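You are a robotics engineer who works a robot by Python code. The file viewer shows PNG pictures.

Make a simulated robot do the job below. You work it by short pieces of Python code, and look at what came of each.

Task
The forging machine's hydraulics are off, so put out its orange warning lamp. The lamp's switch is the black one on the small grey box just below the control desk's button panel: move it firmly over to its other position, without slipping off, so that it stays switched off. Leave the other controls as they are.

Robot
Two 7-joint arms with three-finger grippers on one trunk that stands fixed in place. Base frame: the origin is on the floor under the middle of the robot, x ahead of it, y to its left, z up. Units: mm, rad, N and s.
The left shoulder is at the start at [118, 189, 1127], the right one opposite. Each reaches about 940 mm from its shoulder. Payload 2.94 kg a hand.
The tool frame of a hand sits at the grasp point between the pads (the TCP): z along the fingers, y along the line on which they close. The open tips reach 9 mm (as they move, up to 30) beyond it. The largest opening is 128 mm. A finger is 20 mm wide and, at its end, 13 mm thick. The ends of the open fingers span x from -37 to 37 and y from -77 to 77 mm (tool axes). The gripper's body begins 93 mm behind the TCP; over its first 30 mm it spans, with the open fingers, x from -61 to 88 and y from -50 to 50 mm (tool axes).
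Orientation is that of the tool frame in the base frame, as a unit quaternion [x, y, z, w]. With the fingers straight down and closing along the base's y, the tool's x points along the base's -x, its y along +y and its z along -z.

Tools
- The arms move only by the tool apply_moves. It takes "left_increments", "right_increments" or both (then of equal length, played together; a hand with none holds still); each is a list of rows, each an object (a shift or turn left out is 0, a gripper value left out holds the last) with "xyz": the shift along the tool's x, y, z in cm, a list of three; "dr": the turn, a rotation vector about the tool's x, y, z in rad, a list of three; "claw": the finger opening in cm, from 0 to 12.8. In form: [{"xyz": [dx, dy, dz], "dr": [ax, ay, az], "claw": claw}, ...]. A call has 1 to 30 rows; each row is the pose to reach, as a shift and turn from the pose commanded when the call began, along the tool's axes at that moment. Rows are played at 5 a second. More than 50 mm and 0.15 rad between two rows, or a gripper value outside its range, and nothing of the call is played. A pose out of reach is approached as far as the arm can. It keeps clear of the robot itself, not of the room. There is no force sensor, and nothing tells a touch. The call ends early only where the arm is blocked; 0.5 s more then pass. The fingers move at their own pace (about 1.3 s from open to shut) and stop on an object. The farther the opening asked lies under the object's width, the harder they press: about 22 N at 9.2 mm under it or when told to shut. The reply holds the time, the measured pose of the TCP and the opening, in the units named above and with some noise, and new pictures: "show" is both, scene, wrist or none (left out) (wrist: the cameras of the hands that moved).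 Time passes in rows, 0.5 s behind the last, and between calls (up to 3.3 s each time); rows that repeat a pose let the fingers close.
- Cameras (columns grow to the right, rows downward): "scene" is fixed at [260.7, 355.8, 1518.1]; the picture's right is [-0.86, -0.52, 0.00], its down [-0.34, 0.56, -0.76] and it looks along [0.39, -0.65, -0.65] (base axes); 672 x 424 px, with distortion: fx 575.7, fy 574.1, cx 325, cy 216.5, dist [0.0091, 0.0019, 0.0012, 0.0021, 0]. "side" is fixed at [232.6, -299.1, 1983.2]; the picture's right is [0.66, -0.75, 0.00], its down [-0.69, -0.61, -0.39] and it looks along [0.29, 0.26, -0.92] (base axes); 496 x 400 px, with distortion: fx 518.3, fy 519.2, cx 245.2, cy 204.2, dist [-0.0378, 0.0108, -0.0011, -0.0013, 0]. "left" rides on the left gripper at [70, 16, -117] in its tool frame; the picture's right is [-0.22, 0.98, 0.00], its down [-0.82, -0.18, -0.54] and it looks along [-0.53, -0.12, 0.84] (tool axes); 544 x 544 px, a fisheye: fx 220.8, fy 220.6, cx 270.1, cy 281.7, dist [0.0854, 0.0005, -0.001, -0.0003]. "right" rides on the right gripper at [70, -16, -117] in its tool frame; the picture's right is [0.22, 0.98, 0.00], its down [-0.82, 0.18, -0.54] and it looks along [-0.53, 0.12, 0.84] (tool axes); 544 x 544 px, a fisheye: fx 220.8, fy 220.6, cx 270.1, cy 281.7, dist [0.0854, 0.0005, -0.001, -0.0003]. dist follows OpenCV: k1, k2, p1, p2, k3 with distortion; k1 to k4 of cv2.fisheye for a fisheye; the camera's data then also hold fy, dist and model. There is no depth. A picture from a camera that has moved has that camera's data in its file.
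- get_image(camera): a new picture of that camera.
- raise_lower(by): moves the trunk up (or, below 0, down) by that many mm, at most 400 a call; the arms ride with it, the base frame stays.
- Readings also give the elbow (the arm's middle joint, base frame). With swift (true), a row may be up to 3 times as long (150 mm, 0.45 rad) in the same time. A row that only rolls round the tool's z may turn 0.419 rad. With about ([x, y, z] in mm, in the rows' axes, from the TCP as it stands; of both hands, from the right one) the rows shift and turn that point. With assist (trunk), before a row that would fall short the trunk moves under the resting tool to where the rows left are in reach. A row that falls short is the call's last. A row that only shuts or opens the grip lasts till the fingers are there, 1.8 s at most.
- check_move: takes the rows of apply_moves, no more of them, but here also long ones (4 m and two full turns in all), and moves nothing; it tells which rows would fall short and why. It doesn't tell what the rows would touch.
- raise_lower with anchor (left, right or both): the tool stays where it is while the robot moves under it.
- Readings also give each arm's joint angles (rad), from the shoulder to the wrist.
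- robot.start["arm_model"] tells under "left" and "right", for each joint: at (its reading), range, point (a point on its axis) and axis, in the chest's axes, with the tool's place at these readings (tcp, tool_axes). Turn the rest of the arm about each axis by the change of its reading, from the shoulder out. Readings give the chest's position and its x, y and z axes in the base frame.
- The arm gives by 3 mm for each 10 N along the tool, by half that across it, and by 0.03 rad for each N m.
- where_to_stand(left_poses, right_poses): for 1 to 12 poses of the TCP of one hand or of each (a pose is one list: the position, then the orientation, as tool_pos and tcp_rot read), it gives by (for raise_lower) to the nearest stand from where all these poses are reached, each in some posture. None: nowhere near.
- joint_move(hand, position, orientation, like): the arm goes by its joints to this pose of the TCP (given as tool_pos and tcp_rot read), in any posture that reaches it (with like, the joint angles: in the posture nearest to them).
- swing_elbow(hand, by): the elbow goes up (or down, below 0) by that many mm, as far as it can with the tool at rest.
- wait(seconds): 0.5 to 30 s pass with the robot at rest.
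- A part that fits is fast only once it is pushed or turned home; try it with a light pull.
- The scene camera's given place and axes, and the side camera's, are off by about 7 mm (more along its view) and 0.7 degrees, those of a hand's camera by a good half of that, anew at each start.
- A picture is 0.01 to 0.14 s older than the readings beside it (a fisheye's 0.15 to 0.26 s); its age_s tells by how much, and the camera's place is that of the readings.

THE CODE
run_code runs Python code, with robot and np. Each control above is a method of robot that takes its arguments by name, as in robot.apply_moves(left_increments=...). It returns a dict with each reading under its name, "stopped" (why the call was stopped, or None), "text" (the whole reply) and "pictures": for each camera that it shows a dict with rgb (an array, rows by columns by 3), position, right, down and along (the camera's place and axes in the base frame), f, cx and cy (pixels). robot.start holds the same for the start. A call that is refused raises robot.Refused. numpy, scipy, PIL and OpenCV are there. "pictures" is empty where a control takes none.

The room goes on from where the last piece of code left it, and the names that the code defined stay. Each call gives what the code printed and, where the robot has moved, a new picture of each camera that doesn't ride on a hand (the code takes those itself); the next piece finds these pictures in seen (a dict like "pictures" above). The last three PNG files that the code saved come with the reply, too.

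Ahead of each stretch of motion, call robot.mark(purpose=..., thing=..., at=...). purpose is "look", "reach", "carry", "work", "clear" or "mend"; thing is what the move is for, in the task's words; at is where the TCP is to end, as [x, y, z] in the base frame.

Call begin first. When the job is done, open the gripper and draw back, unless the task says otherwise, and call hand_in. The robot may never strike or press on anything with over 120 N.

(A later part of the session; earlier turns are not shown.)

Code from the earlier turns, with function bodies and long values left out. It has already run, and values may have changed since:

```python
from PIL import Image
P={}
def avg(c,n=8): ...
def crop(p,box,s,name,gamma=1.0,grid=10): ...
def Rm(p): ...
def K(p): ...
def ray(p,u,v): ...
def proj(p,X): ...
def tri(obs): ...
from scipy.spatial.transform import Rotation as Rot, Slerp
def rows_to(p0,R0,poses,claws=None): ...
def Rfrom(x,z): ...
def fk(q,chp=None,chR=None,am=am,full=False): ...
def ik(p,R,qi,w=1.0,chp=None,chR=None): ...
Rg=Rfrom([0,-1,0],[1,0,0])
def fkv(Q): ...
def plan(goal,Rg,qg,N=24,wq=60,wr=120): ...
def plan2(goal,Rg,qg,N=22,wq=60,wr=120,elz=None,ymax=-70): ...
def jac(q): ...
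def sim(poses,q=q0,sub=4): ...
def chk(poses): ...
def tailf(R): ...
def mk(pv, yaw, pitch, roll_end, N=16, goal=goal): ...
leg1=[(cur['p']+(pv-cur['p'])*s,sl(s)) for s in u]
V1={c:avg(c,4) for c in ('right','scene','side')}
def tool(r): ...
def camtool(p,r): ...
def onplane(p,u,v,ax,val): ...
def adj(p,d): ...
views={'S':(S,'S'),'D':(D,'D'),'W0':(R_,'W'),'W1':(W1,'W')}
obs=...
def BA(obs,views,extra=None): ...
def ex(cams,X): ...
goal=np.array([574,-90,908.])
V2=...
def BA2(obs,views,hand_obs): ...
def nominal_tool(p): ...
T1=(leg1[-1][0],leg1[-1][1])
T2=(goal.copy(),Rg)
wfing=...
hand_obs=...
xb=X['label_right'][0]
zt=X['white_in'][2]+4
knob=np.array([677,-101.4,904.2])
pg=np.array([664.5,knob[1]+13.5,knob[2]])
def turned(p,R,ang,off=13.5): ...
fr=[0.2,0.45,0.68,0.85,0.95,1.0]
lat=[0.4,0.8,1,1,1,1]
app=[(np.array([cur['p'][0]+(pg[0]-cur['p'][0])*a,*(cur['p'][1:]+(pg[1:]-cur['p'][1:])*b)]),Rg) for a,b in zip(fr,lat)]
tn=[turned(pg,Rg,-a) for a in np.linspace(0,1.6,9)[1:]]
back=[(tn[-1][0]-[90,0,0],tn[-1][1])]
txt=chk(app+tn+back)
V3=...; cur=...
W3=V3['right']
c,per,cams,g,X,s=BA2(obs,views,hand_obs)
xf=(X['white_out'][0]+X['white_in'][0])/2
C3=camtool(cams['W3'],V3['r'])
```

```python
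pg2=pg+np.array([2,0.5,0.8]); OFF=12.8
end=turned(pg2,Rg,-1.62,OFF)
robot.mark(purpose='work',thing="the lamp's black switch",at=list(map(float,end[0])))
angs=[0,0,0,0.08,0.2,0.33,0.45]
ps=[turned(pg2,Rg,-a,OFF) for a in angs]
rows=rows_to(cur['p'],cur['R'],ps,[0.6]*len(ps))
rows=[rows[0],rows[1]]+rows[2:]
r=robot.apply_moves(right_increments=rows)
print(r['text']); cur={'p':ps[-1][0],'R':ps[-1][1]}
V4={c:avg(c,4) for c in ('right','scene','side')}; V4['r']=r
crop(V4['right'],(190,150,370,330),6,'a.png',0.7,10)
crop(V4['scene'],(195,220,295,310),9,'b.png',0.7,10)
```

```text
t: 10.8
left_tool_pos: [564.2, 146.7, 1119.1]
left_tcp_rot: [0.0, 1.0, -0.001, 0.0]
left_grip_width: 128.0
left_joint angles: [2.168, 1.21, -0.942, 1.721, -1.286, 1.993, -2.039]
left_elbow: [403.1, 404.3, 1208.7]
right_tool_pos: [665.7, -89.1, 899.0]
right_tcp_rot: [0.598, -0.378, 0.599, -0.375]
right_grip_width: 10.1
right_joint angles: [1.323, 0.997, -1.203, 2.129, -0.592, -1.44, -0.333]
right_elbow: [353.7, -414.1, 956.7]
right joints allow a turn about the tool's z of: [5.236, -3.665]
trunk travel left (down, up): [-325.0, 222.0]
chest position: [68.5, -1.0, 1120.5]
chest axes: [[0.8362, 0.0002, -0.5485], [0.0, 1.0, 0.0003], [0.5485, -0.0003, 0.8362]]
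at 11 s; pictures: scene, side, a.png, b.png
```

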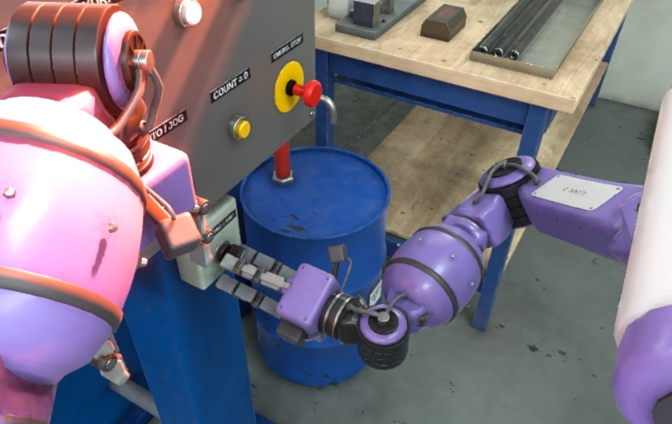

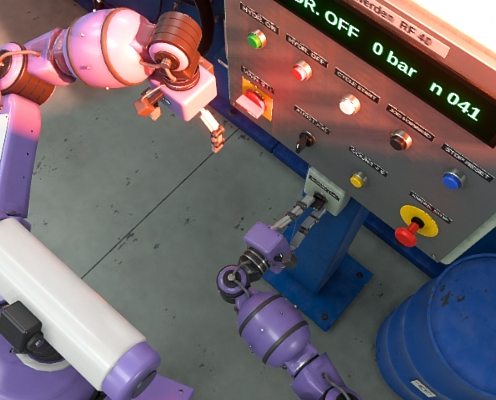

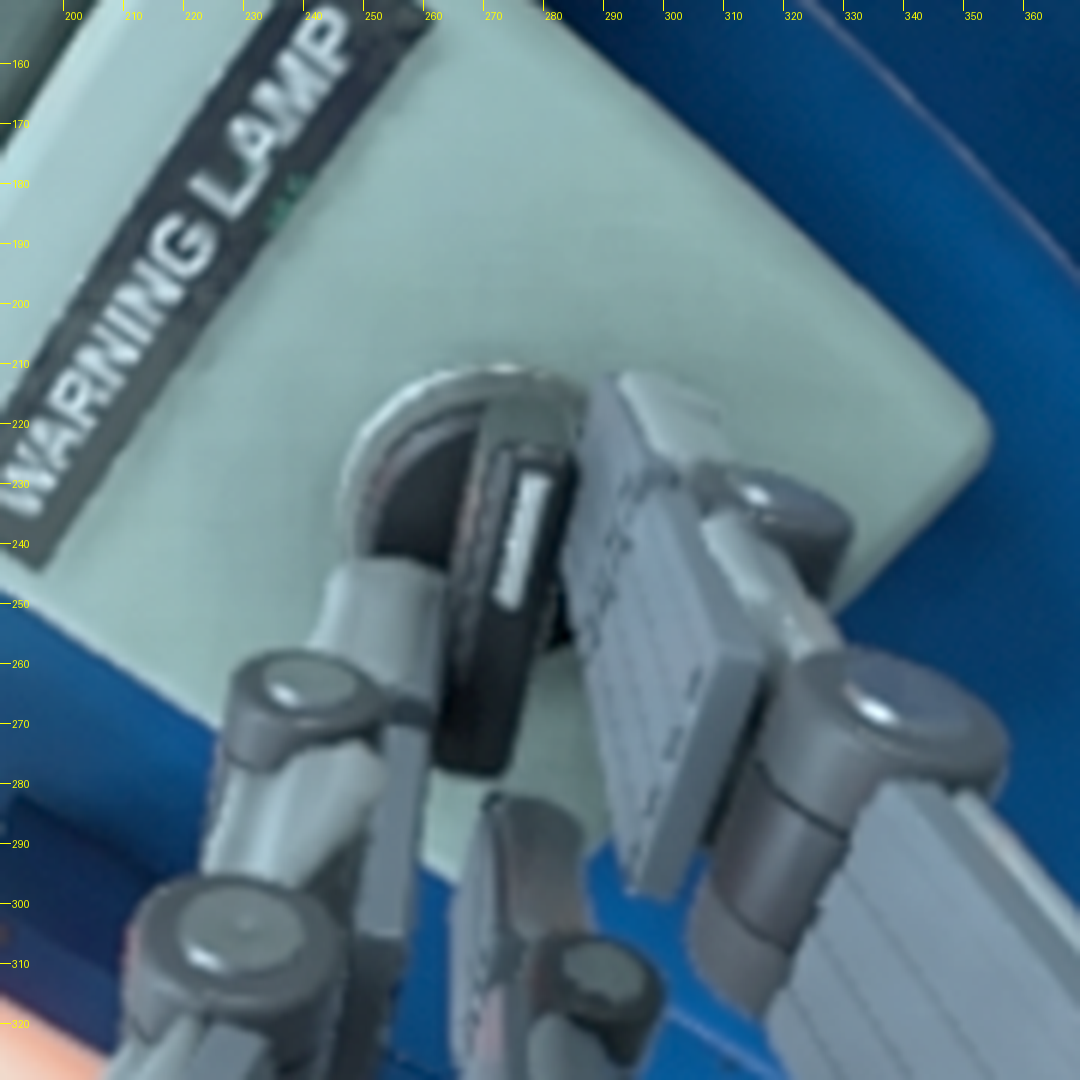

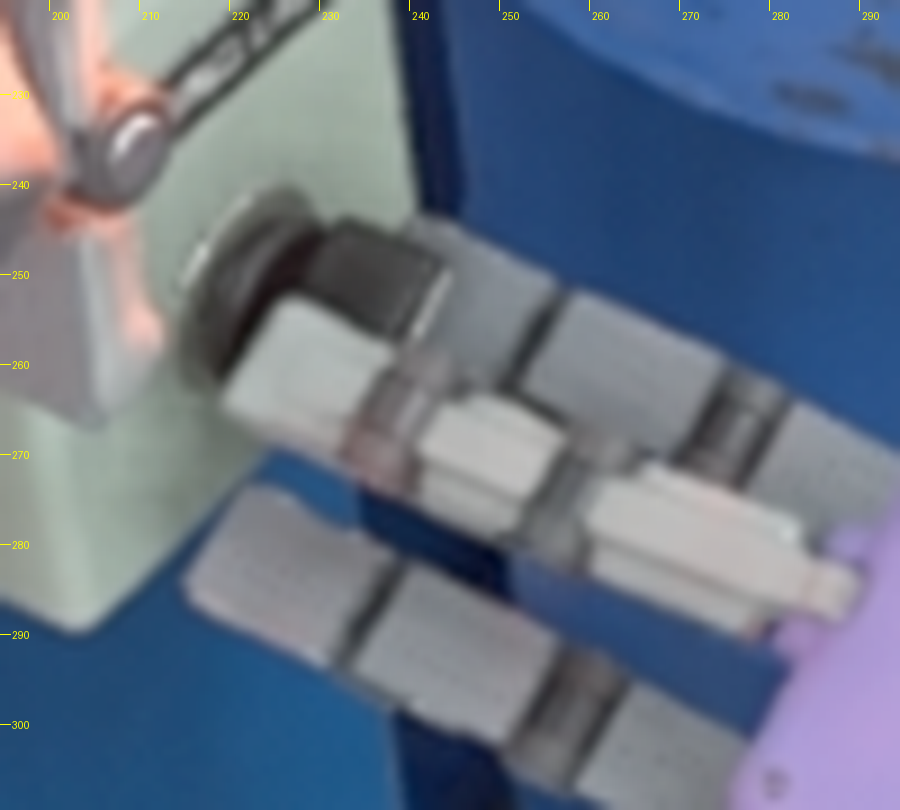

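```python
angs=[0.58,0.73,0.88,1.03,1.18,1.32,1.45,1.55,1.61]
ps=[turned(pg2,Rg,-a,OFF) for a in angs]
r=robot.apply_moves(right_increments=rows_to(cur['p'],cur['R'],ps))
print(r['text']); cur={'p':ps[-1][0],'R':ps[-1][1]}
V5={c:avg(c,4) for c in ('right','scene','side')}; V5['r']=r
crop(V5['right'],(190,150,370,330),6,'a.png',0.7,10)
crop(V5['scene'],(195,220,295,310),9,'b.png',0.7,10)
```

```text
t: 12.9
left_tool_pos: [564.2, 147.0, 1119.0]
left_tcp_rot: [0.0, 1.0, -0.001, 0.0]
left_grip_width: 128.0
left_joint angles: [2.166, 1.21, -0.942, 1.723, -1.288, 1.991, -2.039]
left_elbow: [401.4, 401.3, 1211.3]
right_tool_pos: [665.5, -100.0, 892.2]
right_tcp_rot: [0.706, 0.009, 0.708, 0.007]
right_grip_width: 11.0
right_joint angles: [1.555, 1.066, -1.52, 2.126, -0.543, -1.529, -1.262]
right_elbow: [387.4, -417.2, 1018.0]
right joints allow a turn about the tool's z of: [6.283, -2.443]
trunk travel left (down, up): [-325.0, 222.0]
chest position: [68.3, -0.5, 1122.8]
chest axes: [[0.8365, 0.0, -0.548], [0.0, 1.0, 0.0], [0.548, 0.0, 0.8365]]
at 13 s; pictures: scene, side, a.png, b.png
```

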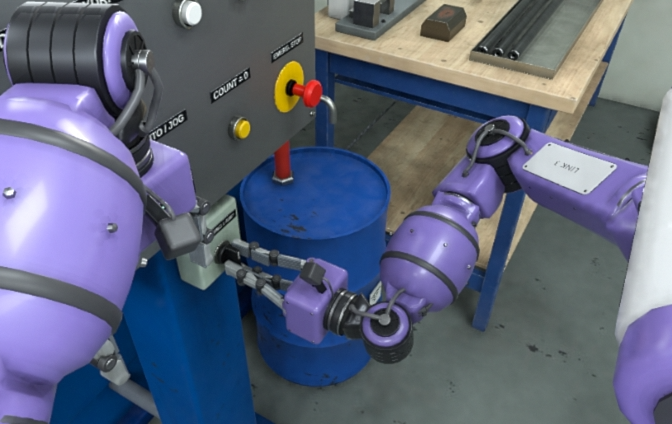

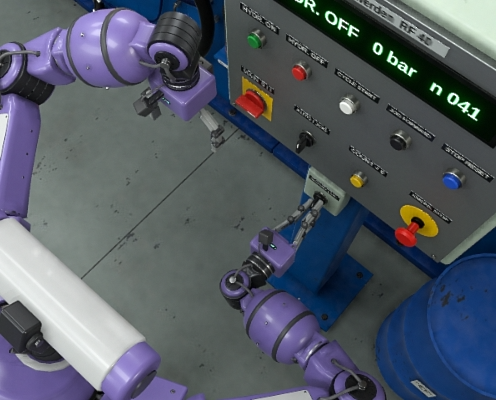

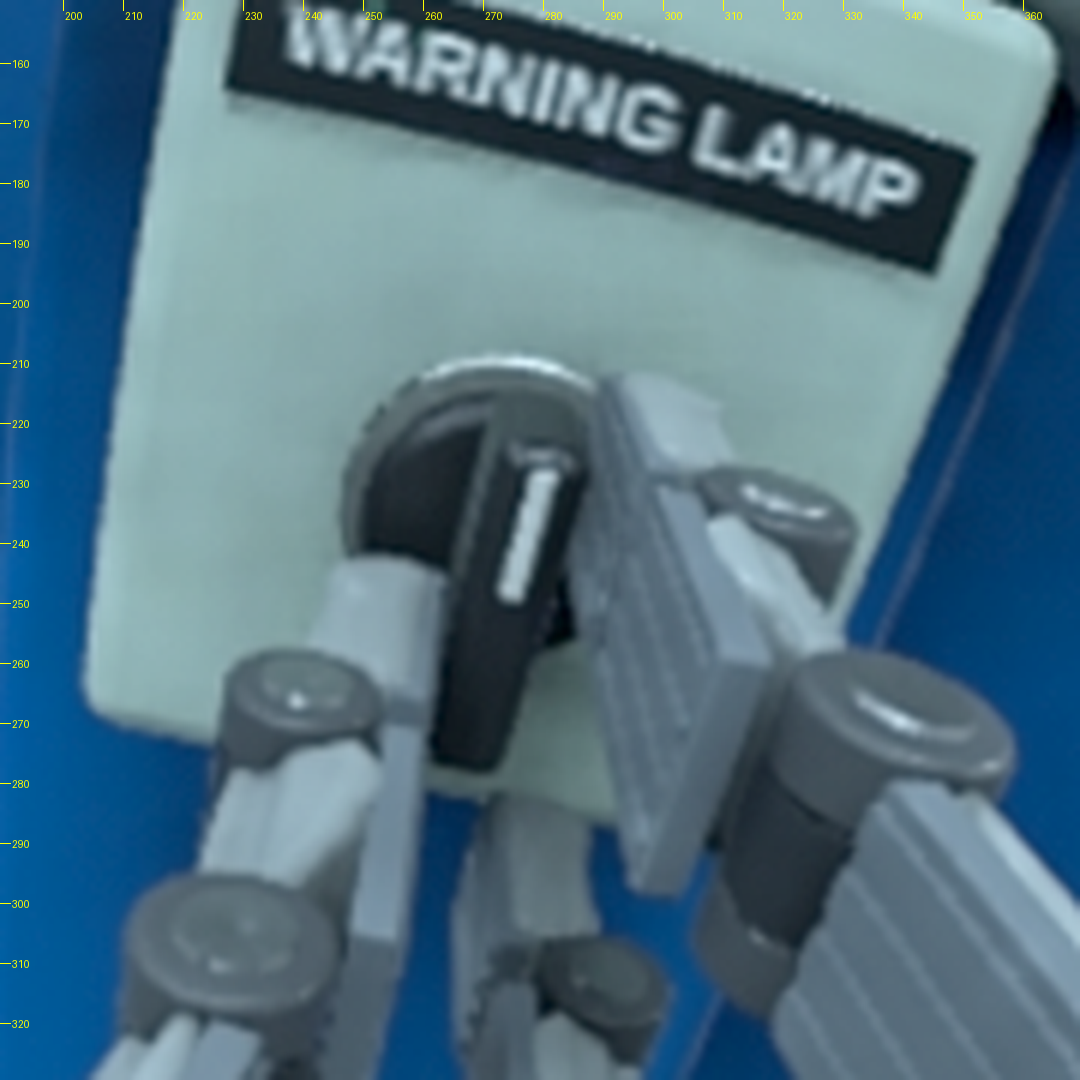

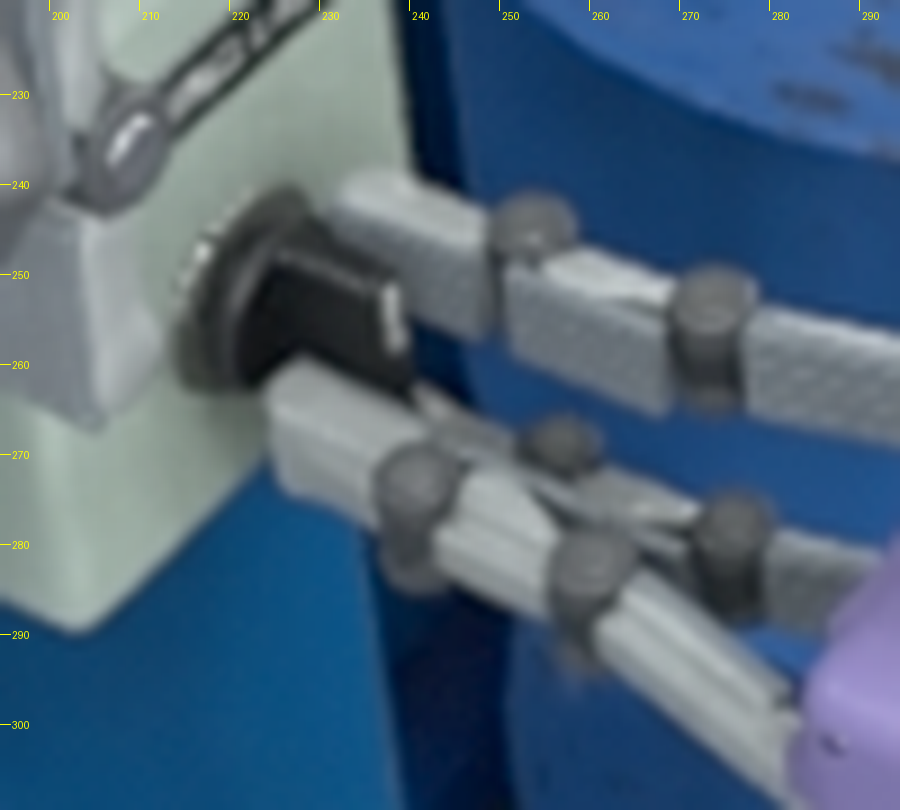

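```python
dx=[0,0,8,25,48,70,85,90]; cl=[3.0,3.0,4.0,6.0,8.0,8.0,8.0,8.0]
ps=[(cur['p']-[d,0,0],cur['R']) for d in dx]
rows=rows_to(cur['p'],cur['R'],ps,cl)
txt=robot.check_move(right_increments=rows)['text']; print(txt)
if txt.startswith('every'):
    robot.mark(purpose='clear',thing="the lamp's black switch",at=list(map(float,ps[-1][0])))
    r=robot.apply_moves(right_increments=rows)
    print(r['text']); cur={'p':ps[-1][0],'R':ps[-1][1]}
    V6={c:avg(c,4) for c in ('right','scene','side')}; V6['r']=r
    crop(V6['right'],(0,0,544,544),2,'a.png',0.8,50)
    a=crop(P['side'],(200,0,496,300),3,None,0.8,0); b=crop(V6['side'],(200,0,496,300),3,None,0.8,0)
    Image.fromarray(np.hstack([np.array(a),np.array(b)])).save('b.png')
```

```text
every row is in reach
t: 15.4
left_tool_pos: [564.6, 147.0, 1118.8]
left_tcp_rot: [-0.001, 1.0, -0.001, 0.0]
left_grip_width: 128.0
left_joint angles: [2.171, 1.208, -0.942, 1.719, -1.286, 1.995, -2.037]
left_elbow: [401.8, 405.6, 1209.3]
right_tool_pos: [577.1, -101.4, 892.1]
right_tcp_rot: [0.706, 0.015, 0.708, 0.014]
right_grip_width: 80.3
right_joint angles: [1.477, 1.066, -1.58, 2.349, -0.665, -1.747, -1.363]
right_elbow: [375.5, -423.5, 992.9]
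right joints allow a turn about the tool's z of: [6.283, -2.094]
trunk travel left (down, up): [-325.0, 222.0]
chest position: [68.7, 0.7, 1120.2]
chest axes: [[0.8354, 0.0, -0.5497], [0.0, 1.0, 0.0], [0.5497, 0.0, 0.8354]]
at 15 s; pictures: scene, side, a.png, b.png
```

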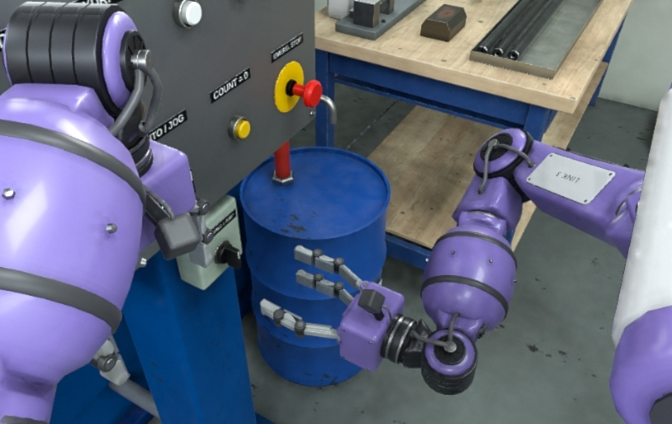

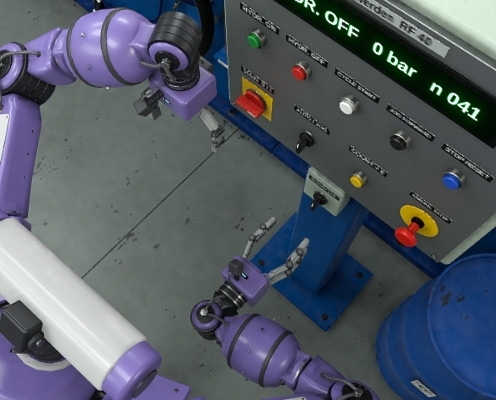

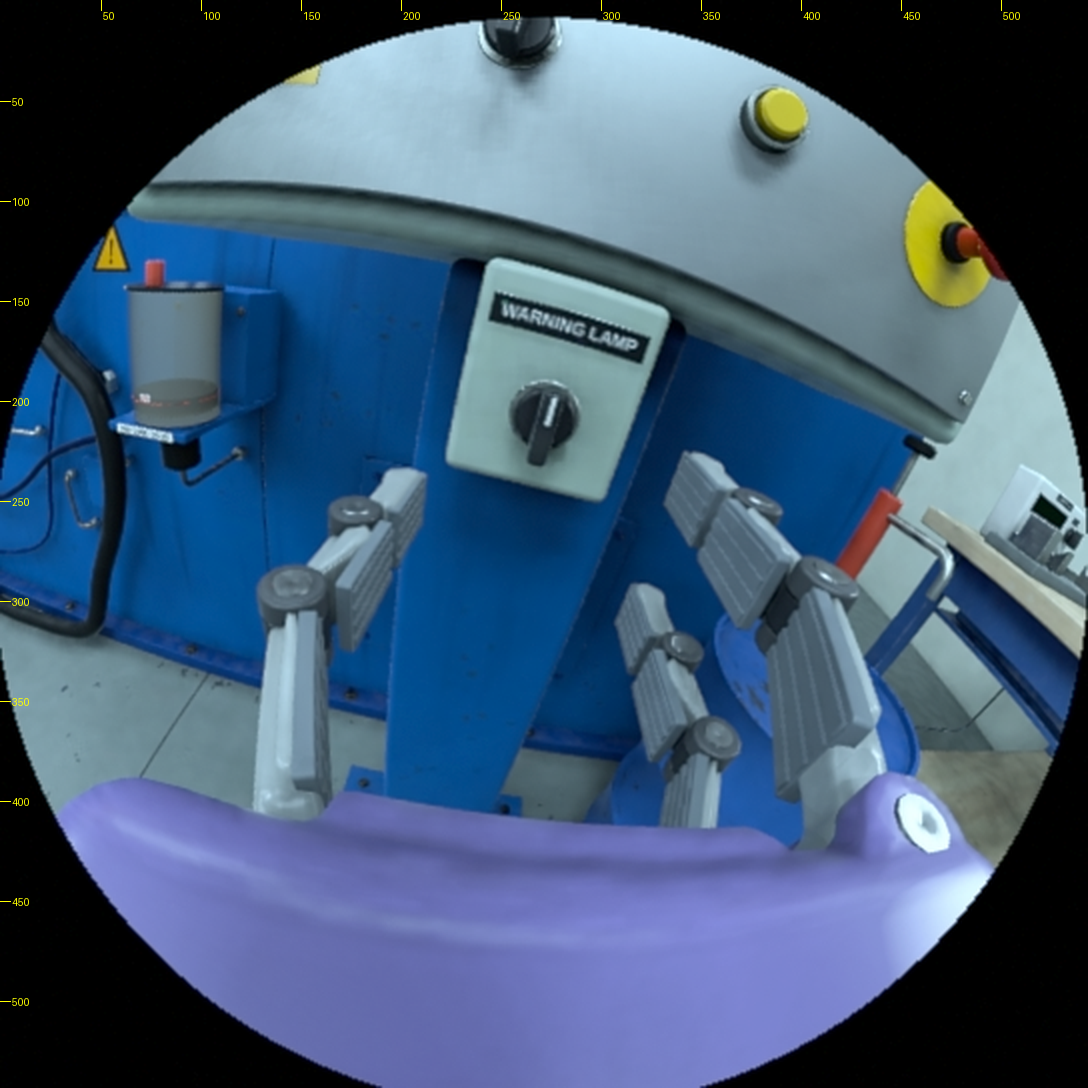

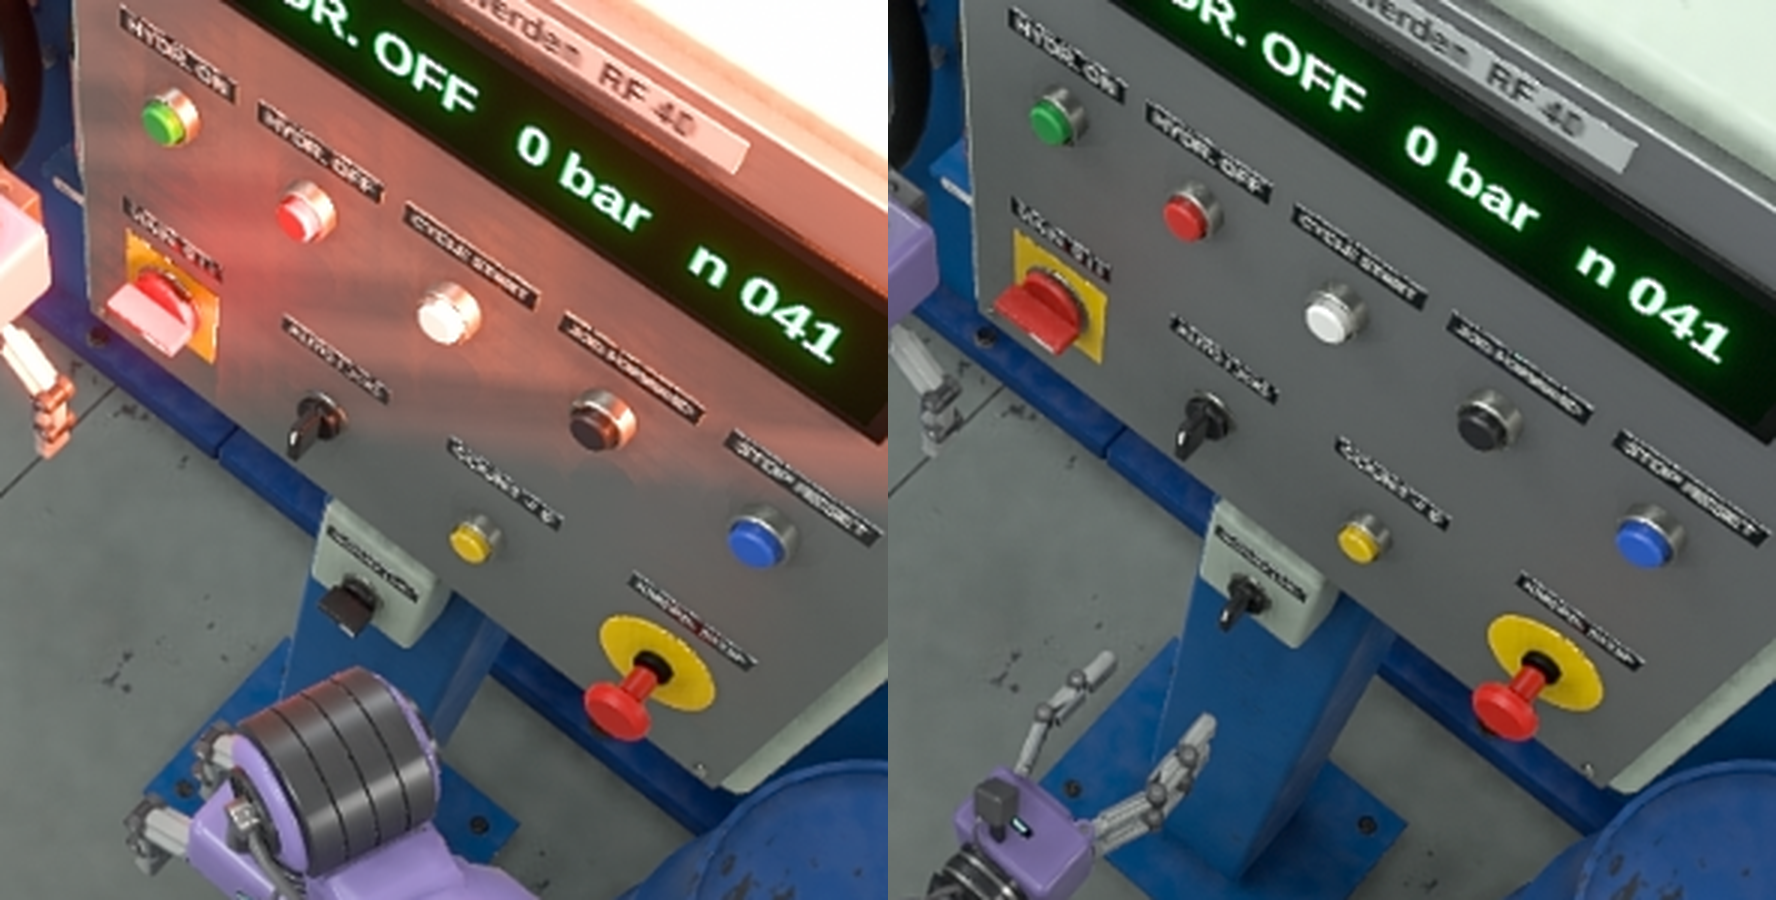

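Request:
hand_in()

```text
Handed in.
```

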